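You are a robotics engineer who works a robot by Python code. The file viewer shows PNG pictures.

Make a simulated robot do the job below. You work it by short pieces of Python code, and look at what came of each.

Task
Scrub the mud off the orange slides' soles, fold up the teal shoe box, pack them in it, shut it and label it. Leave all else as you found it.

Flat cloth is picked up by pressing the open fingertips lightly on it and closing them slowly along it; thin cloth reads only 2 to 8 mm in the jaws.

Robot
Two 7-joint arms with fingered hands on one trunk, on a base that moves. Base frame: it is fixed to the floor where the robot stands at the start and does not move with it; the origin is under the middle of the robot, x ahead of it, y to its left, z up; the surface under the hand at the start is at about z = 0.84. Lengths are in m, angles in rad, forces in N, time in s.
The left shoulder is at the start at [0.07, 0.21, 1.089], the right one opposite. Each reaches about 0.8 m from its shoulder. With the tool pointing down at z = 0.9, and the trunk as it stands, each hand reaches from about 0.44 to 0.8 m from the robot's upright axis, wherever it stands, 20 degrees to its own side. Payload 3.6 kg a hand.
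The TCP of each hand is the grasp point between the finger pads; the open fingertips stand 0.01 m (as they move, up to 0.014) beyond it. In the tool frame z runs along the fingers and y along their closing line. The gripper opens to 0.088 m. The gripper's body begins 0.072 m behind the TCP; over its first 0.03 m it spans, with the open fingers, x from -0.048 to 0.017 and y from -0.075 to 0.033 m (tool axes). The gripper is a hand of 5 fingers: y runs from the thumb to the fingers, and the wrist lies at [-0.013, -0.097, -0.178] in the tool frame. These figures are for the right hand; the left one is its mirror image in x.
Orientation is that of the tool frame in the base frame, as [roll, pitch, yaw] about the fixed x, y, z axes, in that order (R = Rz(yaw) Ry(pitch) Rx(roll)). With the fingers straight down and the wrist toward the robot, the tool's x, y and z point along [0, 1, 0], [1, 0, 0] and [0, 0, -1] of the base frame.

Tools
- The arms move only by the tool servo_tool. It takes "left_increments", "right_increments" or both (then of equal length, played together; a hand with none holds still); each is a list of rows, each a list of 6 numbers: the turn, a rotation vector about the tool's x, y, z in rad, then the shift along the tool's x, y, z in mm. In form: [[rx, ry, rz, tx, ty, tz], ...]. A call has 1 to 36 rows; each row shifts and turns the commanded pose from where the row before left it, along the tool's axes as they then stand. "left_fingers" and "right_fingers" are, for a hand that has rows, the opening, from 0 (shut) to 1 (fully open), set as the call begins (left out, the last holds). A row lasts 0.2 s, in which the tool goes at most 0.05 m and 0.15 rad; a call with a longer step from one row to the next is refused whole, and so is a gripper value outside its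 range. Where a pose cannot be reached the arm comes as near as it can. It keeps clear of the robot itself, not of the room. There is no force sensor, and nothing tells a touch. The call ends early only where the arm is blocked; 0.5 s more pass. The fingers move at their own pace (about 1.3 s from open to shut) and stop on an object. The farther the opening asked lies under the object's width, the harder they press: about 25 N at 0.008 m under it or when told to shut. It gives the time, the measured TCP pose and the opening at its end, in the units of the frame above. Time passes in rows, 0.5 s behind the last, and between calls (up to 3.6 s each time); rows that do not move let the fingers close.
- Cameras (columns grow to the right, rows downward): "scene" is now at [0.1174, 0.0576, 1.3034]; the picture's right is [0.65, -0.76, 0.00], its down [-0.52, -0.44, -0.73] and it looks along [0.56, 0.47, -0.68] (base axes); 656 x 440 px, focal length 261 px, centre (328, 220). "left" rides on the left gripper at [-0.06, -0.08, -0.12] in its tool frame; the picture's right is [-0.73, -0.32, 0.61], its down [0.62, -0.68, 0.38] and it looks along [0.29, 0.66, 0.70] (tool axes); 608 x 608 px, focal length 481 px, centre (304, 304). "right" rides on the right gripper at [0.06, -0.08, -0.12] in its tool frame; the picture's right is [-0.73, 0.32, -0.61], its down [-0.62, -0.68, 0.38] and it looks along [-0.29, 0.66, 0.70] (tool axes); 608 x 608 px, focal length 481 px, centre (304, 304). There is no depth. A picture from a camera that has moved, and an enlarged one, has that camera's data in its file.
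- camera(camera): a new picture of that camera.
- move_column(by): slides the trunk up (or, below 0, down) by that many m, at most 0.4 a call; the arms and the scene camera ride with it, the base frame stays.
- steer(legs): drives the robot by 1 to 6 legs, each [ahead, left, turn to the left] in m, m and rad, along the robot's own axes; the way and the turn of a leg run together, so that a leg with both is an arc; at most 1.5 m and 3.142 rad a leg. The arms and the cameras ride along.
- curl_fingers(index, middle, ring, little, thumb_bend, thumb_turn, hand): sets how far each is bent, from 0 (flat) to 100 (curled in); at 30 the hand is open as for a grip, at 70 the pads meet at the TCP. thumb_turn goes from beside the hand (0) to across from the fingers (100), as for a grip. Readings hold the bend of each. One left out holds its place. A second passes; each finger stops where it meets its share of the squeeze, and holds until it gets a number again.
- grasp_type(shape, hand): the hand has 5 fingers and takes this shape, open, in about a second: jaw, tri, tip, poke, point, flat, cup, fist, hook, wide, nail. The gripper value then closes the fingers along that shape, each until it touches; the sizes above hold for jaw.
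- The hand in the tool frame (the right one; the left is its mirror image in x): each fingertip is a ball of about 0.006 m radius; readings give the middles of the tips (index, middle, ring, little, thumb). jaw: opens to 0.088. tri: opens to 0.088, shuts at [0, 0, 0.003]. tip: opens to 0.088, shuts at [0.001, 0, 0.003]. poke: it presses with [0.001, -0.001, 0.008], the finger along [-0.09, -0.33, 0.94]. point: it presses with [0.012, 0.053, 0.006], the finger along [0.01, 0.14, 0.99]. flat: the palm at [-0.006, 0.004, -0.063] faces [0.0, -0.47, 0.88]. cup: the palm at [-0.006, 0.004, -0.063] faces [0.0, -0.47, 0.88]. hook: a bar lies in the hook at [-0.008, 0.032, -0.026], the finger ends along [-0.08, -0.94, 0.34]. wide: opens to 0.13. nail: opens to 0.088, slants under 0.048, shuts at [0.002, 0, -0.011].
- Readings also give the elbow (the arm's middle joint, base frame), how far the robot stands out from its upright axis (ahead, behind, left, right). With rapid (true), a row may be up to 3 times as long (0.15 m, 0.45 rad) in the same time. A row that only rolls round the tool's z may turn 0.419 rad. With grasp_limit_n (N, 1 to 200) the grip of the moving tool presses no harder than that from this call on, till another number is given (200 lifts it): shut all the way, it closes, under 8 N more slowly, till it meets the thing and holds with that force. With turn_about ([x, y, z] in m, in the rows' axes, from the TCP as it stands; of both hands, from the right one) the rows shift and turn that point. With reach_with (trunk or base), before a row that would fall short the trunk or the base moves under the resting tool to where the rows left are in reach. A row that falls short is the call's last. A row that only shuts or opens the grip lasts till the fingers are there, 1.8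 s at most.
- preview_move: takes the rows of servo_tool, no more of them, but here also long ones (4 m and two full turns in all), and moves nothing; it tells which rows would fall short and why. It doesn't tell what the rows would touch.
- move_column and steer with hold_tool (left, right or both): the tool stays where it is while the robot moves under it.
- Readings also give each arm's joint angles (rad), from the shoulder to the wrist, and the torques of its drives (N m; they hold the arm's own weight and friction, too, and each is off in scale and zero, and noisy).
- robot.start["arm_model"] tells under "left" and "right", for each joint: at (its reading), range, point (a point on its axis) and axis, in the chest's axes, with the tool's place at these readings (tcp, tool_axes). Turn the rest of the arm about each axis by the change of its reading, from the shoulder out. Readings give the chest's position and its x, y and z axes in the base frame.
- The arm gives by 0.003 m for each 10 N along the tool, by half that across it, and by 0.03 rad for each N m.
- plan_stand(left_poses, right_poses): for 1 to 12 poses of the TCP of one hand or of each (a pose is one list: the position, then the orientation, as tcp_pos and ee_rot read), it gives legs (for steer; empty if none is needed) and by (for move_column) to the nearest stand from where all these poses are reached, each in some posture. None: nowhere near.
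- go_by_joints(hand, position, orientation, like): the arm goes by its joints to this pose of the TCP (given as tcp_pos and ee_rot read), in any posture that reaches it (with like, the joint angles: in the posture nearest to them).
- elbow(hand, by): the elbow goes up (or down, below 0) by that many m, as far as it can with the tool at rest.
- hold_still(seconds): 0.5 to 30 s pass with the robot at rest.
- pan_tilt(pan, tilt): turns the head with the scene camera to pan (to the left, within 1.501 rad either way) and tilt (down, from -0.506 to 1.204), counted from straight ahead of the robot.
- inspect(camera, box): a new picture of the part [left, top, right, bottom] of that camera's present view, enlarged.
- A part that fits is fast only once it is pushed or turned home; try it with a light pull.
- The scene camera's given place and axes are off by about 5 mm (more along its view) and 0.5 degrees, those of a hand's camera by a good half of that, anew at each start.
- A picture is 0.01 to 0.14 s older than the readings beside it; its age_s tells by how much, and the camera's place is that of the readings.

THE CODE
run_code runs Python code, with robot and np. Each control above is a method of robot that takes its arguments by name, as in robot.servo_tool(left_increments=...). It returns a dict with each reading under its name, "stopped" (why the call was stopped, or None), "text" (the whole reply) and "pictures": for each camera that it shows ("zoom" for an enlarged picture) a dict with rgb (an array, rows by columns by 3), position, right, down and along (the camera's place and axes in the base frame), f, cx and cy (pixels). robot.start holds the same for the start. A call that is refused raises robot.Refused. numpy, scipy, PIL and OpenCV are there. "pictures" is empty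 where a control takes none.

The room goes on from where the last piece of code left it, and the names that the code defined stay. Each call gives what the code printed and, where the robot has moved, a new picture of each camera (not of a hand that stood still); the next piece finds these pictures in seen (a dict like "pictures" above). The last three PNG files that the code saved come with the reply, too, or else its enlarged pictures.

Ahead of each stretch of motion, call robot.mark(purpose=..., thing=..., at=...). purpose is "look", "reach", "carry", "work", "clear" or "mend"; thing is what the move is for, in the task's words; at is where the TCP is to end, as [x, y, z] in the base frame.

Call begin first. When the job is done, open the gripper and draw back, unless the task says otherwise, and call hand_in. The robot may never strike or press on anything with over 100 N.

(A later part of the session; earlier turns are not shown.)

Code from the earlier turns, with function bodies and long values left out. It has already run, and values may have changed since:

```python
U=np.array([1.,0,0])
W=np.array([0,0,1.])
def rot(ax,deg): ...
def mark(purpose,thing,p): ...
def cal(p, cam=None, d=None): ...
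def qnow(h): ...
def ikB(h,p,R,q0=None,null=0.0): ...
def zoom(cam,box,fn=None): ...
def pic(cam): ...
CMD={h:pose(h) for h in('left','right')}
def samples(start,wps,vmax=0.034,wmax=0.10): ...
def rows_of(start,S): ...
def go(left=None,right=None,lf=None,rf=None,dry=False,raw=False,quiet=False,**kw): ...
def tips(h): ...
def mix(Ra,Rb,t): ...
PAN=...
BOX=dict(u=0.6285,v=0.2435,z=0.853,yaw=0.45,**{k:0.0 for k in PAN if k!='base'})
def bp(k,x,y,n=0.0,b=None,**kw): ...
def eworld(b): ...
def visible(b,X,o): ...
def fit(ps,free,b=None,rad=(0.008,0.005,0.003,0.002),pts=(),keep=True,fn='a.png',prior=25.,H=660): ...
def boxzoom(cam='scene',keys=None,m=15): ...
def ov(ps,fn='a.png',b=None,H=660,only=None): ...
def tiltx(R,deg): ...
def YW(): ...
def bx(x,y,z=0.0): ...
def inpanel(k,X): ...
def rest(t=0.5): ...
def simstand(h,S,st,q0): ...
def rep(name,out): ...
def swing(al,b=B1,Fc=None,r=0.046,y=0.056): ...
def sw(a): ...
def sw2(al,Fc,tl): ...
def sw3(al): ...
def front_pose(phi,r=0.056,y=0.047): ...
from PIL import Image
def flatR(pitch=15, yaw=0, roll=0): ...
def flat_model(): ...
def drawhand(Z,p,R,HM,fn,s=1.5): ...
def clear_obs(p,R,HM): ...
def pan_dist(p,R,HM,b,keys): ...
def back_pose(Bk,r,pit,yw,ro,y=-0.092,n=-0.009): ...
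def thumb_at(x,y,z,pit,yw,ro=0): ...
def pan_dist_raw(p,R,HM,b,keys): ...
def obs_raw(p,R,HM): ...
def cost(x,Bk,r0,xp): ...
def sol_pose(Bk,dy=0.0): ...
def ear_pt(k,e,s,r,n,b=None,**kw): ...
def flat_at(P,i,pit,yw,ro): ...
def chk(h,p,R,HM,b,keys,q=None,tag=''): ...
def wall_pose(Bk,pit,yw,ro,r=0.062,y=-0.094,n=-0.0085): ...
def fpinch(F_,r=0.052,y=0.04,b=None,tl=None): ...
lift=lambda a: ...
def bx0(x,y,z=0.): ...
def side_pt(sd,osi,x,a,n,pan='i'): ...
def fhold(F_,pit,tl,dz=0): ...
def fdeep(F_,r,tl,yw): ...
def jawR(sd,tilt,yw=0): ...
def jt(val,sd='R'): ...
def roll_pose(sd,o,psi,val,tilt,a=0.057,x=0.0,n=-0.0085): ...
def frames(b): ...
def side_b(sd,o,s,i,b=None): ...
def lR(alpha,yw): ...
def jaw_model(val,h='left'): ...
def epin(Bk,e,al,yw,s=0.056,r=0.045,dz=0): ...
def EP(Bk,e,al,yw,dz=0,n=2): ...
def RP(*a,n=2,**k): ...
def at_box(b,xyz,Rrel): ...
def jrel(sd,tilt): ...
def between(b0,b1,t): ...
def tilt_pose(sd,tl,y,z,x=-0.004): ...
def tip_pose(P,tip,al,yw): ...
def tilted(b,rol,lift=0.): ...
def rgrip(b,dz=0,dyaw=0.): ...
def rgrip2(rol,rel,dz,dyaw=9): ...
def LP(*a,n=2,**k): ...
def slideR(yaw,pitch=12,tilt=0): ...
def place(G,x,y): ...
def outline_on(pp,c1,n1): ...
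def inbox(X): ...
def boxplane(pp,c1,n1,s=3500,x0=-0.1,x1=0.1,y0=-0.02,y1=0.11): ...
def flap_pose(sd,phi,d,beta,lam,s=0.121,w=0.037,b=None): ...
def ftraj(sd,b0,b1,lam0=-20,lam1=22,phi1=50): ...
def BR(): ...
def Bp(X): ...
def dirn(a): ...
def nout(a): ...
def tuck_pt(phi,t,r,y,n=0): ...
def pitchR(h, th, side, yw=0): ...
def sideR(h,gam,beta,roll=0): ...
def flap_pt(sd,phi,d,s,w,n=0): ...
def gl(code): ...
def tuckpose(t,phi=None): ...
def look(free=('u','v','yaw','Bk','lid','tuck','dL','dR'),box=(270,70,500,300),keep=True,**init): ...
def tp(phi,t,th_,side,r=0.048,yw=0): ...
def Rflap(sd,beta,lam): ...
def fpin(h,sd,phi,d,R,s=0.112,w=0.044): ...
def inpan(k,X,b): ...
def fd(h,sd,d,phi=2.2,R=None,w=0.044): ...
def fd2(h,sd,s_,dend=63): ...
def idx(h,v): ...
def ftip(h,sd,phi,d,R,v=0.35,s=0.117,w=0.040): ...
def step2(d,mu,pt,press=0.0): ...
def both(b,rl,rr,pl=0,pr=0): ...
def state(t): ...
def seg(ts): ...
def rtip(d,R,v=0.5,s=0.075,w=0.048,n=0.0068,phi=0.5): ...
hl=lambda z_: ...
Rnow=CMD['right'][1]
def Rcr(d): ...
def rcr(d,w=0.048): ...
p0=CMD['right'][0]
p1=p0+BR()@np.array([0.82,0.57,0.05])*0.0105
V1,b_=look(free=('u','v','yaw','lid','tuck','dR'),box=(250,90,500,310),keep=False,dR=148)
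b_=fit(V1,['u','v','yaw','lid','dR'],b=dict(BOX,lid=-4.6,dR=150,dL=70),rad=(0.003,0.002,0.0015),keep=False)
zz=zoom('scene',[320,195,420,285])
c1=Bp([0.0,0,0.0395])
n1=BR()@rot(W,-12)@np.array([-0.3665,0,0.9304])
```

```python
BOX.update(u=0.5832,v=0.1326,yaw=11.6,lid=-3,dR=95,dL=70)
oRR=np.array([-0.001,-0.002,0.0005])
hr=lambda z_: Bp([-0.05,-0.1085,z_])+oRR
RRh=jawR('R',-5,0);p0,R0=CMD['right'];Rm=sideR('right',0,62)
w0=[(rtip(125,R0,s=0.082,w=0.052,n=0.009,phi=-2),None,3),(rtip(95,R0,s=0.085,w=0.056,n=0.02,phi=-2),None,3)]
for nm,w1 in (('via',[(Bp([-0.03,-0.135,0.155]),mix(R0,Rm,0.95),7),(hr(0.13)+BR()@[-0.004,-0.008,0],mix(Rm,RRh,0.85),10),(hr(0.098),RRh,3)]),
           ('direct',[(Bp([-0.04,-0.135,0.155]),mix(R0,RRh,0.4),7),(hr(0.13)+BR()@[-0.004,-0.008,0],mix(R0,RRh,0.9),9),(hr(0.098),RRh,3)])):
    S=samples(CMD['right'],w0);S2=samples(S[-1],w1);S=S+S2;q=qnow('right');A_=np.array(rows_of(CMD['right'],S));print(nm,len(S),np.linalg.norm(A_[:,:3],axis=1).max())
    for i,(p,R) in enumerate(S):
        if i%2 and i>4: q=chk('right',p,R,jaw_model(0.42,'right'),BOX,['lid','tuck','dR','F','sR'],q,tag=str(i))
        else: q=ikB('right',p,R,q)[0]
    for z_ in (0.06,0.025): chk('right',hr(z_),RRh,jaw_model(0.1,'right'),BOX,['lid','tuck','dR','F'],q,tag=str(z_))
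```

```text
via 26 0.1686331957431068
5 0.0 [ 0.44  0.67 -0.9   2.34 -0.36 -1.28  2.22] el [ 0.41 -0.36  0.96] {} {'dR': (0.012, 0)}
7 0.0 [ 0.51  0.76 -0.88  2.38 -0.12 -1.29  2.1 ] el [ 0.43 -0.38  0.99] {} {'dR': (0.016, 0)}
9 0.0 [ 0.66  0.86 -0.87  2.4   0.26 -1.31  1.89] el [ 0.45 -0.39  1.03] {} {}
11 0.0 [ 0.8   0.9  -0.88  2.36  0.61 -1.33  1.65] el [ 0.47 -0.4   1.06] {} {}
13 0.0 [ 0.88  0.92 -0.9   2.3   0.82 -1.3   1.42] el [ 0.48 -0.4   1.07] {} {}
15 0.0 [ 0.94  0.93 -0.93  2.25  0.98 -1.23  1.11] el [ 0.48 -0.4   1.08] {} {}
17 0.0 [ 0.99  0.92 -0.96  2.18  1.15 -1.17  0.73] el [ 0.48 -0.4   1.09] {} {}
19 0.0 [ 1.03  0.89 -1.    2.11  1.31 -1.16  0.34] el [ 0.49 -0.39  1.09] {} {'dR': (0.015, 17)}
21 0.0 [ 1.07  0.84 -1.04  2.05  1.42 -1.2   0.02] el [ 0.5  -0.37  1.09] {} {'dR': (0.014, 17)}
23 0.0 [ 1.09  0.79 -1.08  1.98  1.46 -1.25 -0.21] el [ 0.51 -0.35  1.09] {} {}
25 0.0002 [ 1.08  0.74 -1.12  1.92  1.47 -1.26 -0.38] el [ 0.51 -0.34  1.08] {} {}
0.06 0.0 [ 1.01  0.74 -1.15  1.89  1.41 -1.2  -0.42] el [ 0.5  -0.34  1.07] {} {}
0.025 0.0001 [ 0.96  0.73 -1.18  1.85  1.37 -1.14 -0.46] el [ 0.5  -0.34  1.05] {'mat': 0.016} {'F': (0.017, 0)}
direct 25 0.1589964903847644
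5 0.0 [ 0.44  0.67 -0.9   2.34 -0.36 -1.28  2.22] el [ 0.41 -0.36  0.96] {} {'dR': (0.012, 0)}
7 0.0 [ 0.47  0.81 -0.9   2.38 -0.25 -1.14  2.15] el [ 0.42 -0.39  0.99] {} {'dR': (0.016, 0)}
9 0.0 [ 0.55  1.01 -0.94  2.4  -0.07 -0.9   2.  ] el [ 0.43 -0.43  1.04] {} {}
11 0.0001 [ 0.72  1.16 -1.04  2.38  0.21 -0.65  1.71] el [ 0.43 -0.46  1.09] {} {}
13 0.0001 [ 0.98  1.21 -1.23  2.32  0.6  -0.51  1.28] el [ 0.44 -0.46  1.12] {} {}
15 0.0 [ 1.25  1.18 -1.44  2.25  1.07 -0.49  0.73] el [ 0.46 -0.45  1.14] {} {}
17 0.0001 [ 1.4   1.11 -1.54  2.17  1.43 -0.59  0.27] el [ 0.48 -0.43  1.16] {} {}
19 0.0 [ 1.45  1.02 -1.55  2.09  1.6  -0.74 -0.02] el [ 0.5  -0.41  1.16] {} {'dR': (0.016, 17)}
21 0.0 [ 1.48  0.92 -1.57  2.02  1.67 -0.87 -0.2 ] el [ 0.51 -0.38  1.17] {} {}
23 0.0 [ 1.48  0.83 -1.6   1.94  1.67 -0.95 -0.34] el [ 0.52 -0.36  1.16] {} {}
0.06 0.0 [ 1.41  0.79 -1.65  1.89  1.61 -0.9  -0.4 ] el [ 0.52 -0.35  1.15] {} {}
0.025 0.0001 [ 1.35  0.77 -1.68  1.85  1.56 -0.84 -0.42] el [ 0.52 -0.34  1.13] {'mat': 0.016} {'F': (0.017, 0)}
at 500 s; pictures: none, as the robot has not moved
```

```python
w0=[(rtip(125,R0,s=0.082,w=0.052,n=0.009,phi=-2),None,3),(rtip(95,R0,s=0.085,w=0.056,n=0.024,phi=-2),None,3)]
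mark('clear','teal shoe box: right dust flap',w0[-1][0])
go(right=w0)
V1,b_=look(free=('u','v','yaw','lid','dR'),box=(250,90,500,310),keep=False,dR=95,lid=-2.5)
print(inpan('dR',tips('right'),b_).round(4))
```

```text
right t 501.4 at [0.6043 0.025  1.0056] dev mm [ 1.6  1.7 -1. ] deg [ 0.3 -0.3  0.6] open 0.0441 q [0.367, 0.653, -0.819, 2.34, -0.363, -1.222, 2.173] el [ 0.4  -0.36  0.95] tq [7.03, 2.37, 3.03, 4.39, -0.69, 0.39, 0.01]
fit {'u': (np.float64(0.5831), 0.1), 'v': (np.float64(0.1333), 0.1), 'yaw': (np.float64(11.8), 0.0), 'lid': (np.float64(-1.3), 0.0), 'dR': (np.float64(85.4), 0.1)}
[[ 0.2397 -0.1602 -0.0152]
 [ 0.2273 -0.1622 -0.0211]
 [ 0.217  -0.1652 -0.0296]
 [ 0.2093 -0.172  -0.0419]
 [ 0.2245 -0.2045  0.0178]]
at 501 s; pictures: scene, right, a.png, b.png
```

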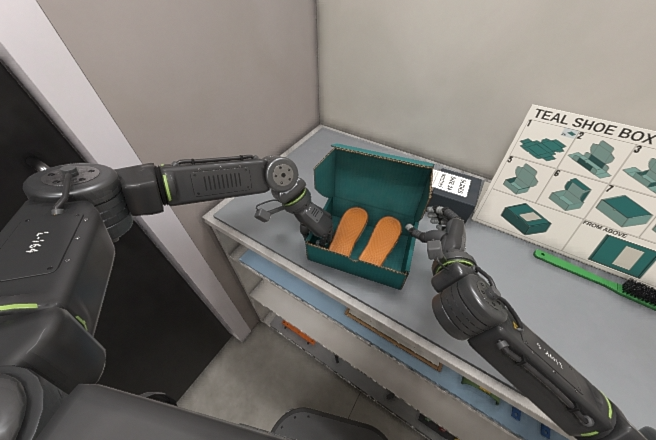

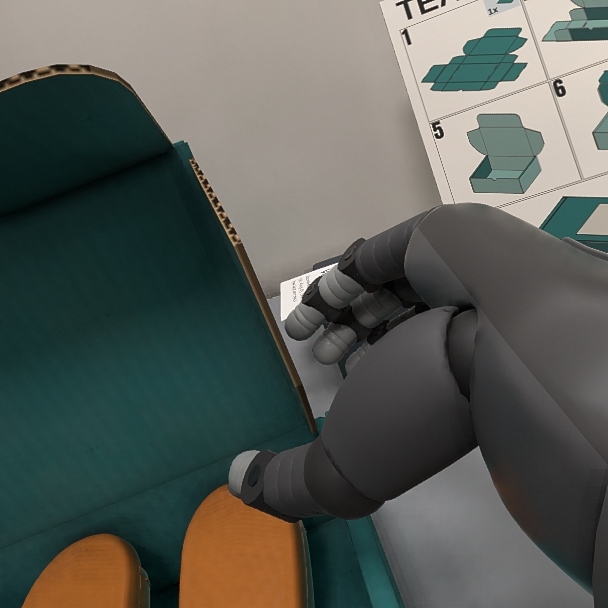

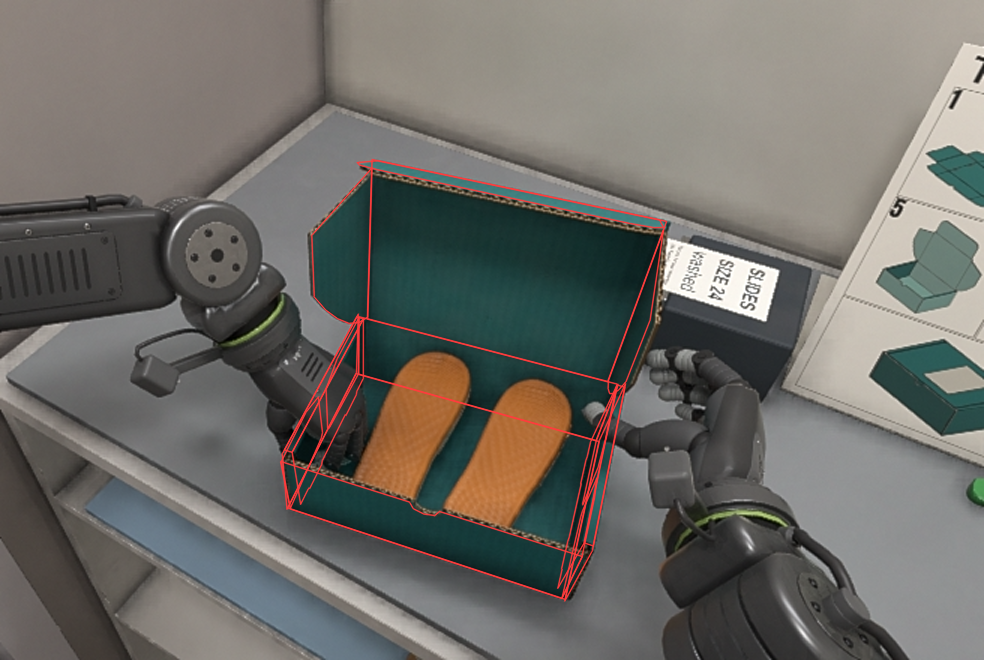

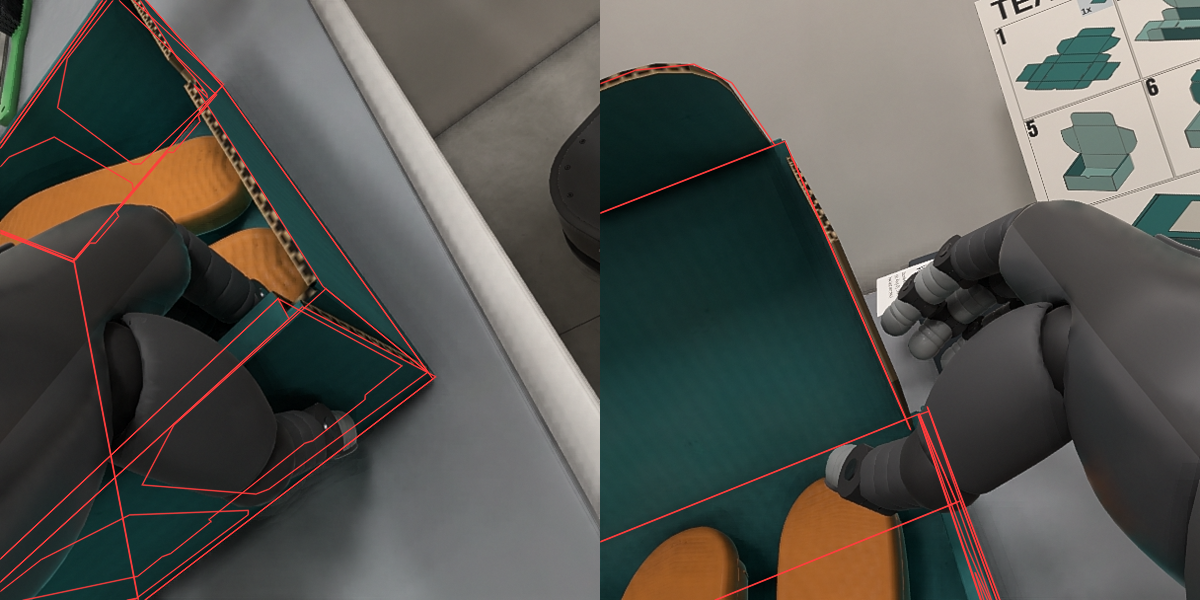

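```python
BOX.update(lid=-1.3,dR=85.4)
za=zoom('right',[280,370,380,470]);Image.fromarray(za['rgb']).save('a.png')
zb=zoom('scene',[395,195,440,245]);Image.fromarray(zb['rgb']).save('b.png')
print(inbox(cal(za)['position']),inbox(cal(zb)['position']))
for k in ('oR','sR','iR'): print(k,PAN[k])
print(inbox(bp('sR',0,PAN['sR'][1][1],0)),inbox(bp('iR',0,PAN['iR'][1][1],0)))
```

```text
[-0.131  -0.1191  0.242 ] [-0.3865 -0.0592  0.5419]
oR ('base', (0, -0.113), (0, -1), [(-0.0805, -0.113), (0.0805, -0.113), (0.0805, -0.1885), (-0.0805, -0.1885)])
sR ('oR', (0, -0.1885), (0, -1), [(-0.0765, -0.1885), (0.0765, -0.1885), (0.0765, -0.1947), (-0.0765, -0.1947)])
iR ('sR', (0, -0.1947), (0, -1), [(-0.0765, -0.1947), (0.0765, -0.1947), (0.0738, -0.2677), (0.057, -0.2677), (0.055, -0.2707), (0.029, -0.2707), (0.027, -0.2677), (-0.027, -0.2677), (-0.029, -0.2707), (-0.055, -0.2707), (-0.057, -0.2677), (-0.0738, -0.2677)])
[-0.     -0.116   0.0754] [-0.     -0.1098  0.0757]
at 501 s; pictures: a.png, b.png
```

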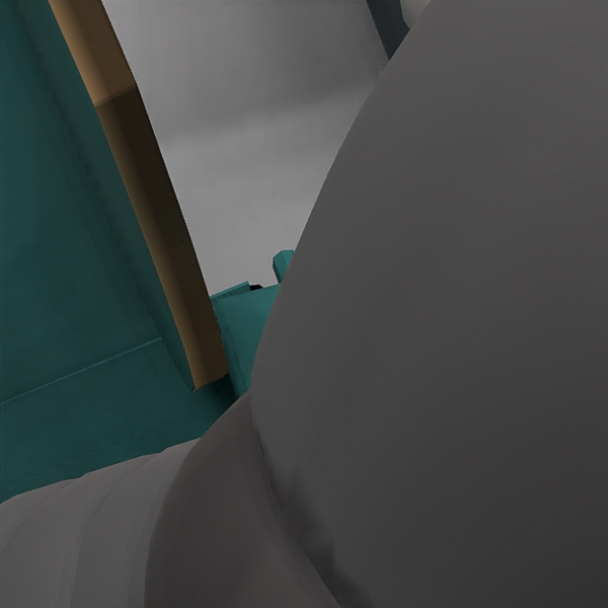

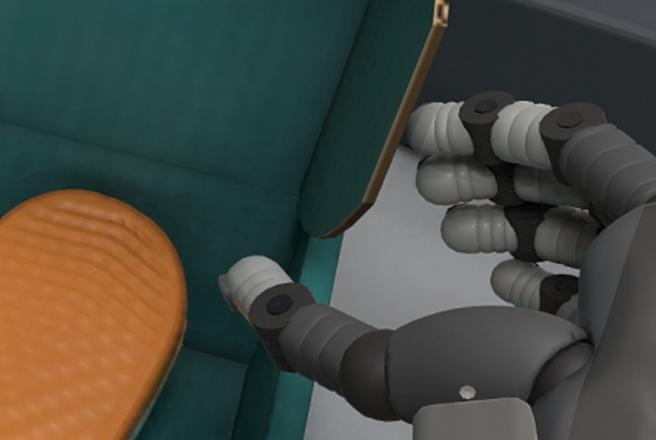

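```python
p0,R0=CMD['right']
w1=[(Bp([-0.042,-0.135,0.155]),mix(R0,RRh,0.38),7),(hr(0.128)+BR()@[-0.004,-0.008,0],mix(R0,RRh,0.9),10),(hr(0.092),RRh,3),(hr(0.058),RRh,2)]
S=samples(CMD['right'],w1);q=qnow('right');print(np.linalg.norm(np.array(rows_of(CMD['right'],S))[:,:3],axis=1).max())
for i,(p,R) in enumerate(S):
    q,e,J=ikB('right',p,R,q);D=pan_dist(p,R,jaw_model(0.38,'right'),BOX,['lid','tuck','dR','F','sR']);m_=min(D.items(),key=lambda kv:kv[1][0])
    if m_[1][0]<0.012 or e>0.001: print(i,e,m_)
mark('reach','teal shoe box: right wall, to hold the box',hr(0.058))
go(right=w1,rf=0.38)
print(inbox(tips('right')).round(4))
Image.fromarray(zoom('scene',[290,150,470,310])['rgb']).save('a.png')
```

```text
0.1510810319823732
0 1.082272779876647e-06 ('dR', (0.005, 0))
1 3.21057308036785e-06 ('dR', (0.008, 0))
13 2.4139423573815105e-05 ('dR', (0.011, 17))
20 2.1448800658141604e-06 ('sR', (0.01, 29))
Traceback (most recent call last):
  File "code233", line 8, in <module>
    go(right=w1,rf=0.38)
    ~~^^^^^^^^^^^^^^^^^^
  File "code22", line 40, in go
    if not dry and not kw.get('rapid'): assert mt<=50 and mr<=0.15,(h,mt,mr)
                                               ^^^^^^^^^^^^^^^^^^^
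AssertionError: ('right', np.float64(19.49563953488365), np.float64(0.1510810319823732))
at 501 s; pictures: none, as the robot has not moved
```

```python
w1=[(Bp([-0.042,-0.135,0.155]),mix(R0,RRh,0.36),7),(hr(0.128)+BR()@[-0.006,-0.008,0],mix(R0,RRh,0.9),11),(hr(0.092),RRh,3),(hr(0.058),RRh,2)]
go(right=w1,rf=0.38)
print(inbox(tips('right')).round(4))
Image.fromarray(zoom('scene',[290,150,470,310])['rgb']).save('a.png')
```

```text
right t 506.6 at [0.5563 0.0172 0.9099] dev mm [ 1.3  2.9 -1.1] deg [ 0.5 -0.1  0.4] open 0.0354 q [1.325, 0.794, -1.555, 1.883, 1.571, -0.942, -0.415] el [ 0.52 -0.35  1.13] tq [11.58, -0.12, 5.09, 1.49, 0.12, 0.43, 0.1]
[[-0.0546 -0.0854  0.0528]
 [-0.041  -0.0849  0.0534]
 [-0.0266 -0.0839  0.0559]
 [-0.0137 -0.0813  0.0658]
 [-0.0486 -0.131   0.0578]]
at 507 s; pictures: scene, right, a.png
```

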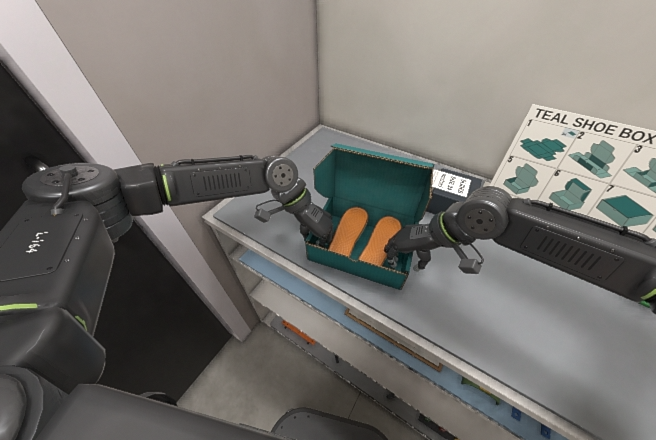

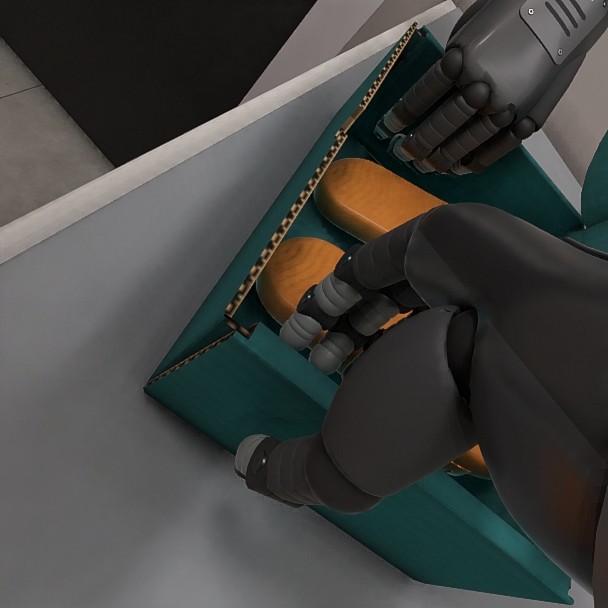

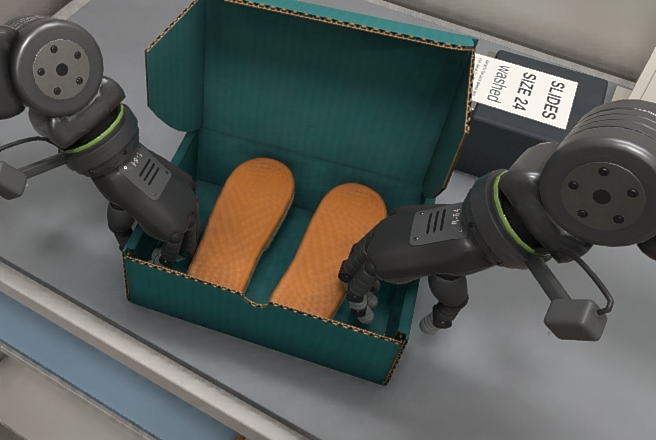

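```python
pl0=CMD['left'][0];oRR=np.array([-0.001,-0.003,0.001])
mark('work','teal shoe box: hold it down by the right wall',hr(0.029))
go(right=[(hr(0.05),None,1),(hr(0.035),None,2),(hr(0.021),None,3)],left=[(pl0+[0,0,0.002],None,4),(pl0+[0,0,0.02],None,2),(pl0+[0,0,0.075],None,3)],lf=0.2,rf=0)
V1,b_=look(free=('u','v','yaw','lid','dL','dR'),box=(250,90,500,310),keep=False)
def mirR(R): return BR()@np.diag([1,-1,1.])@BR().T@R@np.diag([-1,1,1.])
def RcrL(d): return mirR(rot(W,-np.interp(d,[70,158],[0,12]))@rot(BR()@U,np.interp(d,[70,158],[-3,4]))@Rnow)
oL3=np.array([0.0045,-0.002,-0.002])
def ltip(d,R,v=0.5,s=0.082,w=0.048,n=0.010,phi=-1): return Bp(flap_pt('L',phi,d,s,w,n))-R@idx('left',v)+oL3
p0,R0=CMD['left'];Rf=RcrL(70);Rm=sideR('left',8,66);pf=ltip(70,Rf,n=0.016)
wl=[(Bp([-0.052,0.125,0.125]),mix(R0,Rm,0.2),3),(Bp([-0.025,0.165,0.145]),mix(R0,Rm,0.96),11),(pf+BR()@[-0.004,0.022,0],mix(Rm,Rf,0.85),5),(pf,Rf,3)]
S=samples(CMD['left'],wl);q=qnow('left');print(np.linalg.norm(np.array(rows_of(CMD['left'],S))[:,:3],axis=1).max())
for i,(p,R) in enumerate(S):
    if i%2: q=chk('left',p,R,jaw_model(0.5,'left'),BOX,['lid','tuck','dL','F','sL'],q,tag=str(i))
    else: q=ikB('left',p,R,q)[0]
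for d in (70,90,110,130,145,158):
    R=RcrL(d);ph=np.interp(d,[90,140],[-1,-4]);p=ltip(d,R,phi=ph);M=jaw_model(0.5,'left');bb=dict(BOX,dL=d,lid=ph-0.5)
    q=chk('left',p,R,M,bb,['lid','tuck','sL','F'],q,tag=str(d))
    print('    flap:',[(i,pan_dist(p,R,M[i:i+1],bb,['dL'])['dL'][0]) for i in range(36) if pan_dist(p,R,M[i:i+1],bb,['dL'])['dL'][0]<0.007])
```

```text
left t 509.7 at [0.5116 0.2273 0.9463] dev mm [-4.7  2.2  1.8] deg [-0.1 -0.3  0.1] open 0.0175 q [1.471, 0.815, -1.604, 1.696, 1.93, -1.131, -0.979] el [0.24 0.43 1.17] tq [9.56, 1.08, 6.21, 0.39, 0.29, 0.16, 0.0]
right t 509.7 at [0.5576 0.0164 0.8738] dev mm [ 2.6  3.1 -0.7] deg [ 0.5 -0.   0.5] open 0.0027 q [1.272, 0.784, -1.602, 1.848, 1.531, -0.873, -0.445] el [ 0.52 -0.34  1.12] tq [11.75, 1.31, 5.77, 1.66, 0.15, 0.44, 0.15]
fit {'u': (np.float64(0.5878), 0.1), 'v': (np.float64(0.1303), 0.1), 'yaw': (np.float64(8.7), 0.0), 'lid': (np.float64(-0.8), 0.0), 'dL': (np.float64(69.2), 0.3), 'dR': (np.float64(84.2), 0.2)}
0.14622936804841374
1 0.0 [ 1.5   0.89 -1.59  1.73  1.95 -1.08 -0.8 ] el [0.22 0.44 1.17] {} {}
3 0.0 [ 1.51  0.98 -1.59  1.79  1.92 -0.98 -0.57] el [0.2  0.45 1.18] {} {'dL': (0.013, 18)}
5 0.0 [ 1.54  1.05 -1.62  1.86  1.83 -0.87 -0.27] el [0.18 0.46 1.18] {} {'dL': (0.005, 17)}
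7 0.0 [ 1.57  1.1  -1.66  1.93  1.66 -0.79  0.11] el [0.16 0.46 1.19] {} {'dL': (0.016, 7)}
9 0.0 [ 1.6   1.14 -1.69  1.99  1.46 -0.77  0.51] el [0.15 0.46 1.19] {} {'dL': (0.019, 2)}
11 0.0 [ 1.6   1.15 -1.7   2.03  1.29 -0.78  0.85] el [0.15 0.46 1.19] {} {}
13 0.0 [ 1.57  1.16 -1.69  2.04  1.19 -0.77  1.09] el [0.14 0.46 1.19] {} {}
15 0.0001 [ 1.48  1.2  -1.66  2.06  0.98 -0.6   1.38] el [0.13 0.46 1.17] {} {}
17 0.0002 [ 1.22  1.19 -1.5   2.06  0.45 -0.44  1.9 ] el [0.13 0.46 1.14] {} {}
19 0.0 [ 1.03  1.15 -1.34  2.05  0.16 -0.44  2.16] el [0.13 0.46 1.12] {} {'dL': (0.019, 29)}
21 0.0 [ 0.94  1.11 -1.27  2.07  0.04 -0.48  2.25] el [0.14 0.45 1.1 ] {} {'dL': (0.007, 0)}
70 0.0001 [ 0.94  1.1  -1.27  2.08  0.03 -0.5   2.25] el [0.14 0.45 1.1 ] {} {}
    flap: [(0, 0.001)]
90 0.0 [ 0.88  1.06 -1.23  2.14 -0.03 -0.62  2.31] el [0.14 0.45 1.09] {} {}
    flap: [(0, -0.001)]
110 0.0 [ 0.86  0.99 -1.22  2.16 -0.07 -0.74  2.34] el [0.16 0.44 1.07] {} {}
    flap: [(0, -0.002), (5, 0.006)]
130 0.0 [ 0.85  0.91 -1.21  2.15 -0.11 -0.84  2.36] el [0.17 0.43 1.06] {} {}
    flap: [(0, -0.002), (5, 0.004)]
145 0.0 [ 0.84  0.84 -1.21  2.12 -0.13 -0.9   2.38] el [0.19 0.42 1.05] {} {}
    flap: [(0, -0.002), (1, 0.004), (5, 0.003)]
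158 0.0 [ 0.84  0.79 -1.2   2.09 -0.16 -0.94  2.39] el [0.2  0.41 1.04] {} {'lid': (0.016, 1)}
    flap: [(0, -0.002), (1, 0.002), (5, 0.002), (6, 0.006)]
at 510 s; pictures: scene, right, left, a.png, b.png
```

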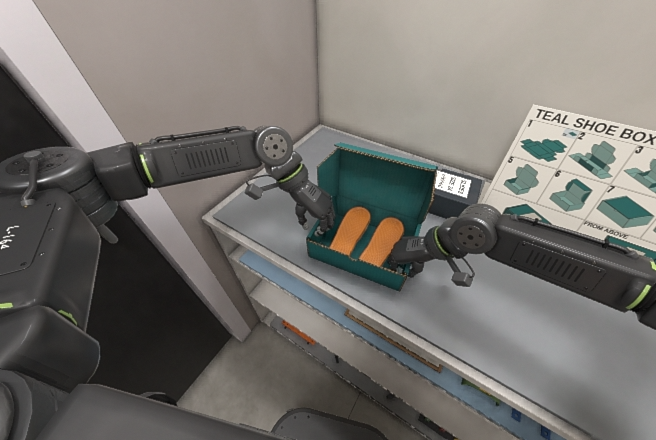

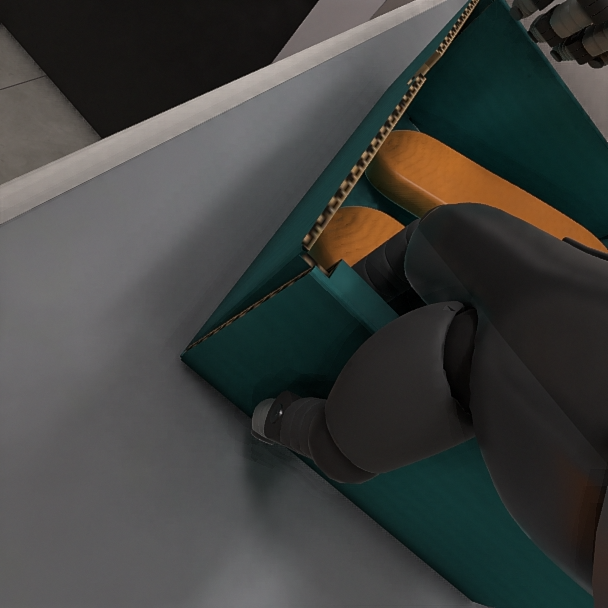

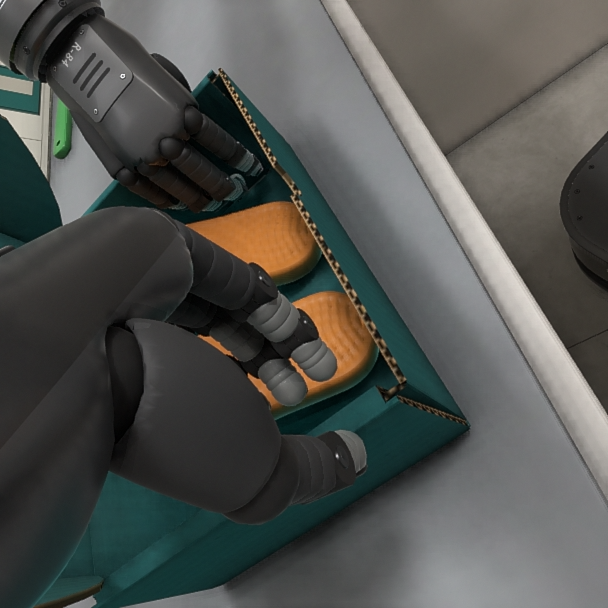

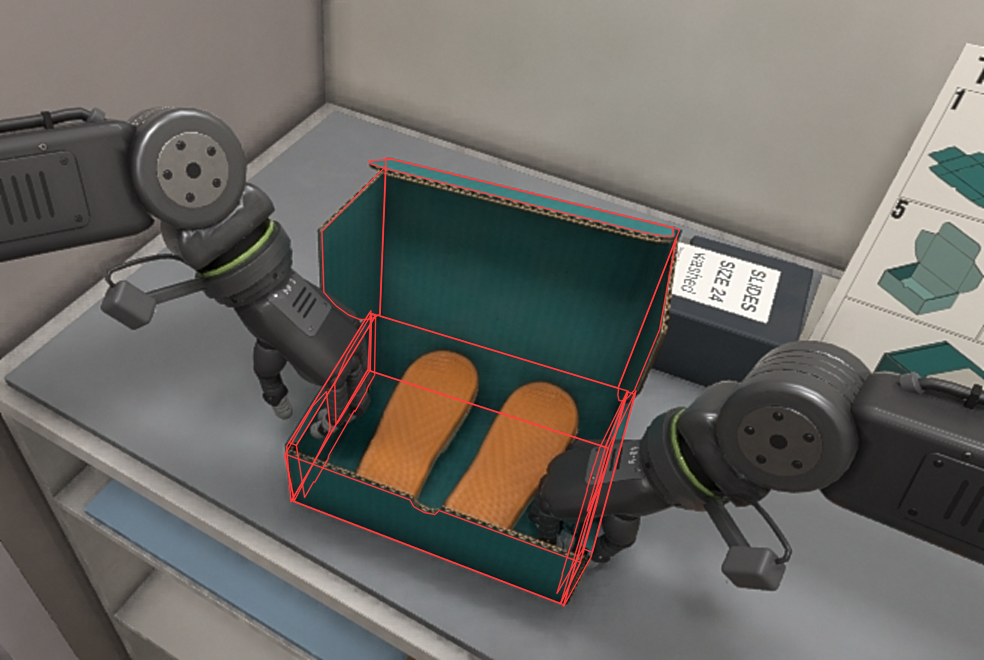

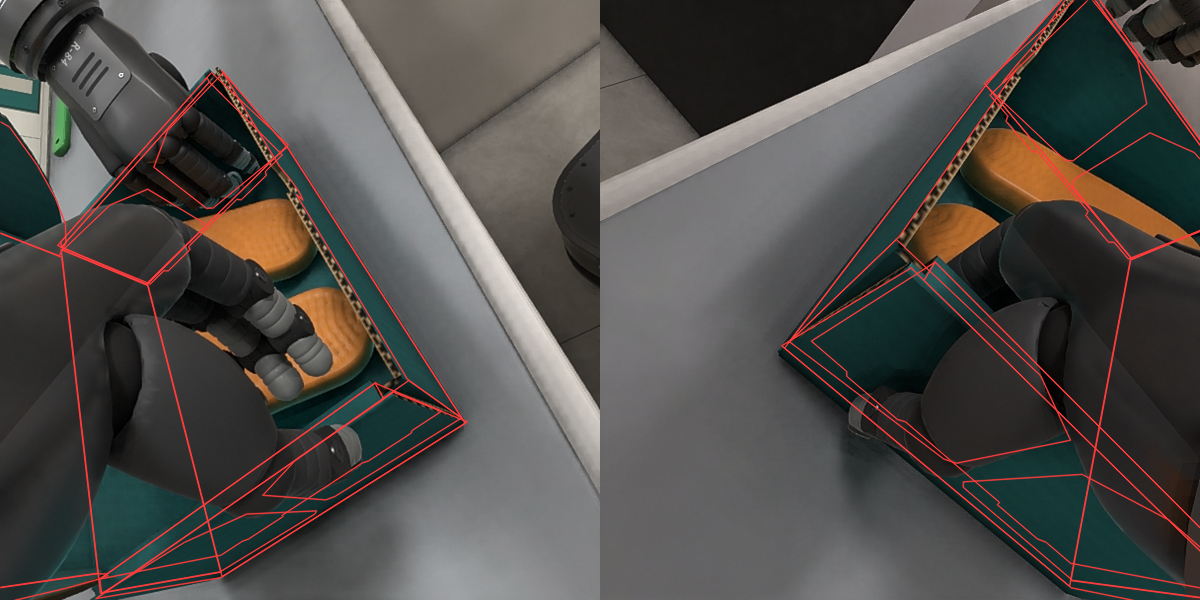

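```python
b_=fit(V1,['u','v','yaw','rol','pit','lid','dL','dR'],b=b_,keep=False,fn=None)
BOX.update(u=0.5876,v=0.1303,yaw=8.8,lid=-1,dL=69.5,dR=85)
pr0,Rr0=CMD['right'];Rr1=rot(BR()@U,-9)@Rr0;print(Rr1[:,2],Rr0[:,2])
p0,R0=CMD['left'];Rnow=rot(W,-2.8)@Rnow
Rf=RcrL(70);Rm=sideR('left',8,66);pf=ltip(70,Rf,n=0.018)
wl=[(Bp([-0.058,0.128,0.125]),mix(R0,Rm,0.2),3),(Bp([-0.03,0.168,0.145]),mix(R0,Rm,0.96),11),(pf+BR()@[-0.004,0.022,0],mix(Rm,Rf,0.85),5),(pf,Rf,3)]
mark('reach','teal shoe box: left dust flap',pf)
go(left=wl,right=[(pr0+[0,0,-0.005],Rr1,6)],lf=0.5)
V1,b_=look(free=('u','v','yaw','lid','dL','dR'),box=(250,90,500,310),keep=False)
print(inpan('dL',tips('left'),b_).round(4))
```

```text
fit {'u': (np.float64(0.5873), 0.1), 'v': (np.float64(0.13), 0.1), 'yaw': (np.float64(8.5), 0.0), 'rol': (np.float64(-0.4), 0.0), 'pit': (np.float64(0.5), 0.0), 'lid': (np.float64(-0.2), 0.1), 'dL': (np.float64(70.0), 0.3), 'dR': (np.float64(83.4), 0.2)}
[ 0.0412 -0.2383 -0.9703] [ 0.0175 -0.0854 -0.9962]
left t 515.2 at [0.5808 0.2589 0.9996] dev mm [-6.   0.2  1.3] deg [ 0.1 -0.2  0.3] open 0.0431 q [0.911, 1.093, -1.208, 2.026, 0.15, -0.417, 2.114] el [0.14 0.45 1.09] tq [7.22, 4.32, 5.95, 2.69, -0.18, 0.52, -0.06]
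right t 515.2 at [0.5563 0.0163 0.8715] dev mm [1.3 3.  2. ] deg [ 1.7 -0.   0.3] open 0.0032 q [1.321, 0.709, -1.637, 1.822, 1.471, -0.988, -0.346] el [ 0.53 -0.32  1.13] tq [8.77, -0.78, 2.2, -0.08, -0.56, -0.14, 0.07]
fit {'u': (np.float64(0.5893), 0.0), 'v': (np.float64(0.1297), 0.1), 'yaw': (np.float64(8.3), 0.0), 'lid': (np.float64(-0.4), 0.0), 'dL': (np.float64(69.6), 0.2), 'dR': (np.float64(84.3), 0.2)}
[[ 0.2356  0.1538 -0.016 ]
 [ 0.2247  0.157  -0.0241]
 [ 0.215   0.163  -0.0322]
 [ 0.2117  0.1713 -0.0454]
 [ 0.2181  0.1925  0.0203]]
at 515 s; pictures: scene, right, left, a.png, b.png
```

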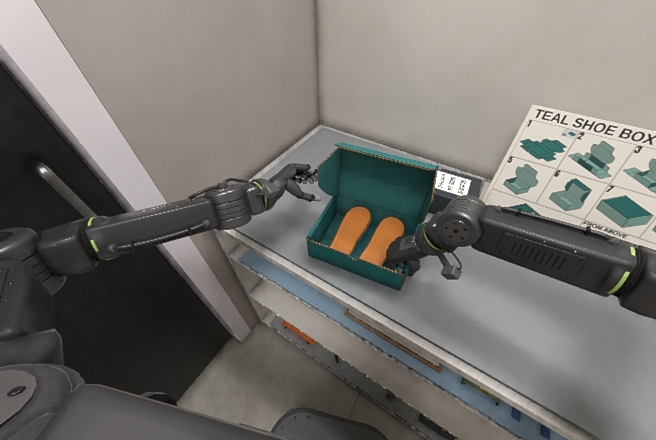

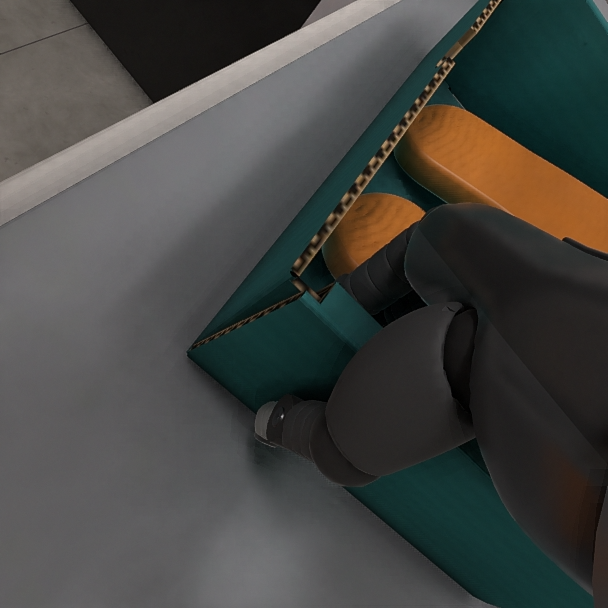

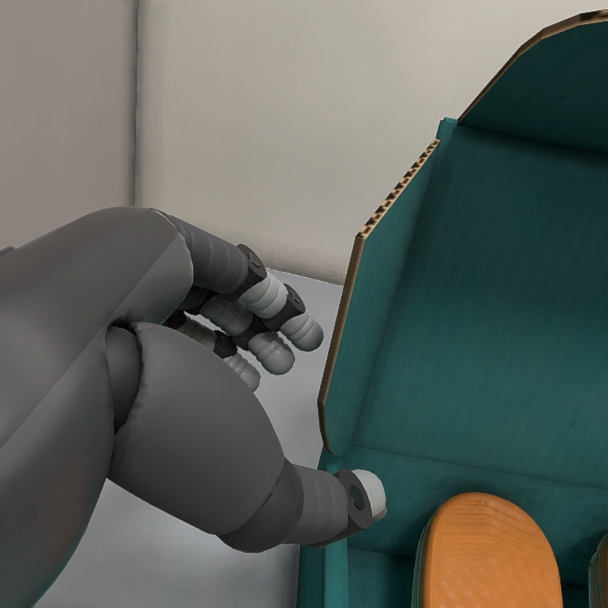

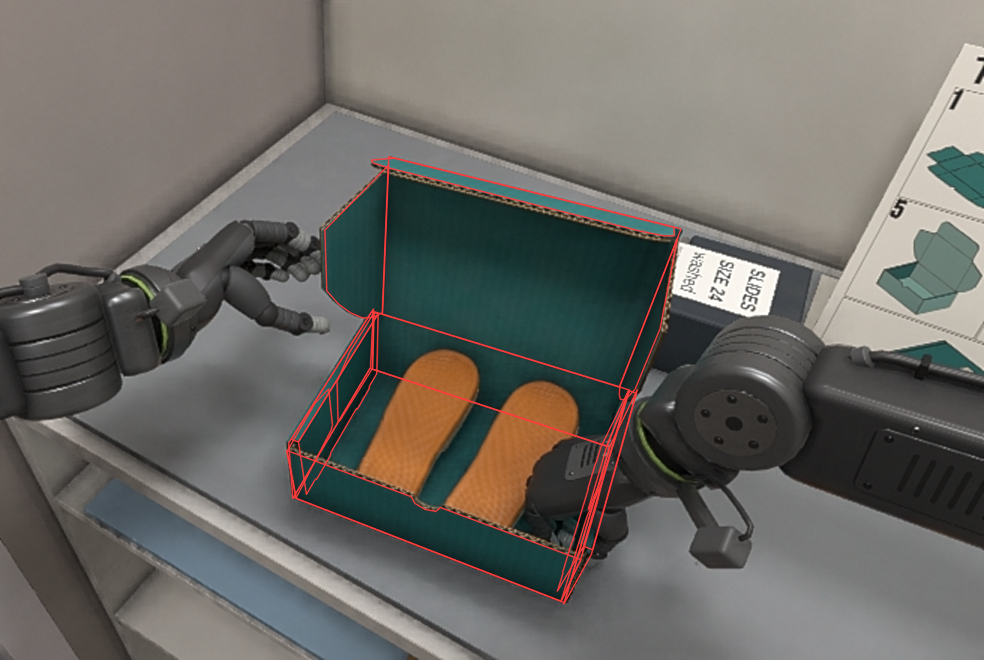

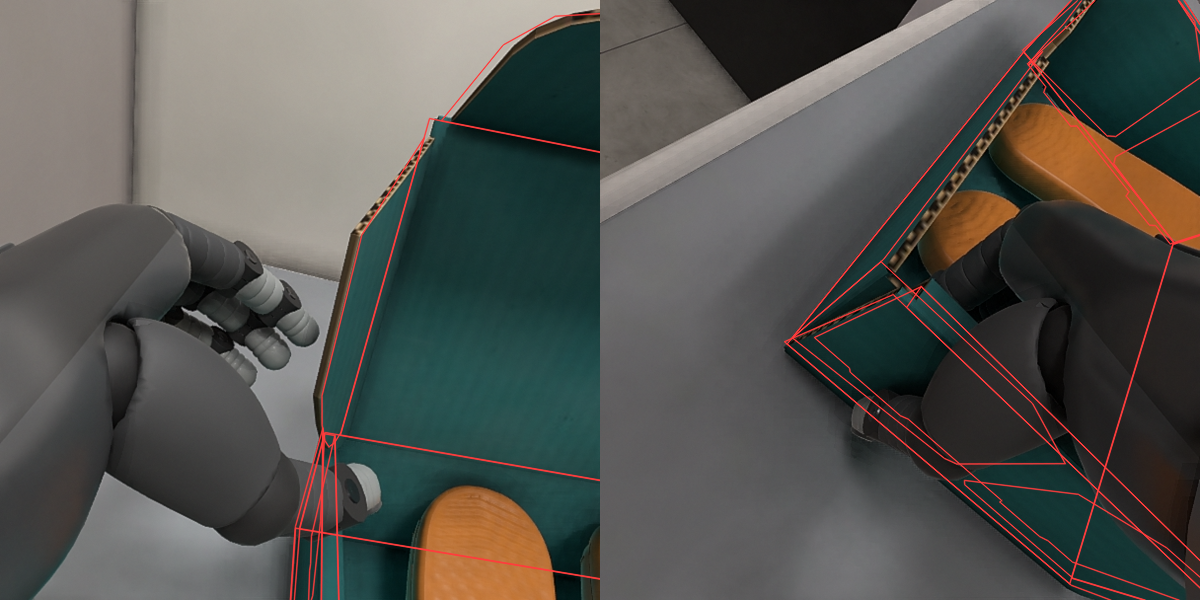

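```python
BOX.update(u=0.589,v=0.1298,yaw=8.4,lid=-0.5,dL=69.6,dR=84.5)
oL3=np.array([0.0055,-0.001,-0.0015])
def lcr(d): R=RcrL(d);return ltip(d,R,phi=np.interp(d,[90,140],[0,-3.5]),w=0.049,n=0.0095),R
mark('work','teal shoe box: crease the left dust flap',lcr(156)[0])
go(right=[(CMD['right'][0]+[0,0,-0.006],None,3)],left=[(ltip(70,RcrL(70),n=0.012,w=0.049,phi=0),None,3),(*lcr(90),2),(*lcr(110),2),(*lcr(128),2),(*lcr(144),2),(*lcr(156),3),(None,None,4)])
V1=(zoom('scene',[250,90,500,310]),pic('left'),pic('right'))
b_=fit(V1,['u','v','yaw','lid','dL'],b=dict(BOX,lid=-4.3,dL=156),rad=(0.004,0.003,0.002),keep=False)
print(inpan('dL',tips('left'),b_).round(4))
```

```text
left t 519.3 at [0.6109 0.1837 1.003 ] dev mm [-6.6  1.4  2.5] deg [ 0.3 -0.6 -0.2] open 0.0436 q [0.782, 0.78, -1.107, 2.068, -0.093, -0.833, 2.274] el [0.19 0.4  1.03] tq [7.62, 3.04, 5.29, 3.97, -0.35, 0.36, -0.02]
right t 519.3 at [0.5567 0.0157 0.8709] dev mm [1.7 2.5 7.4] deg [ 2.  -0.2  0.5] open 0.003 q [1.319, 0.707, -1.634, 1.815, 1.475, -0.986, -0.353] el [ 0.53 -0.32  1.12] tq [3.56, -0.81, -2.82, -1.13, -0.91, -0.65, 0.02]
fit {'u': (np.float64(0.5897), 0.0), 'v': (np.float64(0.1294), 0.1), 'yaw': (np.float64(8.2), 0.0), 'lid': (np.float64(-0.7), 0.1), 'dL': (np.float64(157.6), 0.4)}
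[[ 0.2383  0.1493 -0.0089]
 [ 0.2264  0.1432 -0.0128]
 [ 0.2156  0.1374 -0.0196]
 [ 0.2104  0.1267 -0.0303]
 [ 0.2221  0.1952 -0.0384]]
at 519 s; pictures: scene, left, a.png, b.png
```

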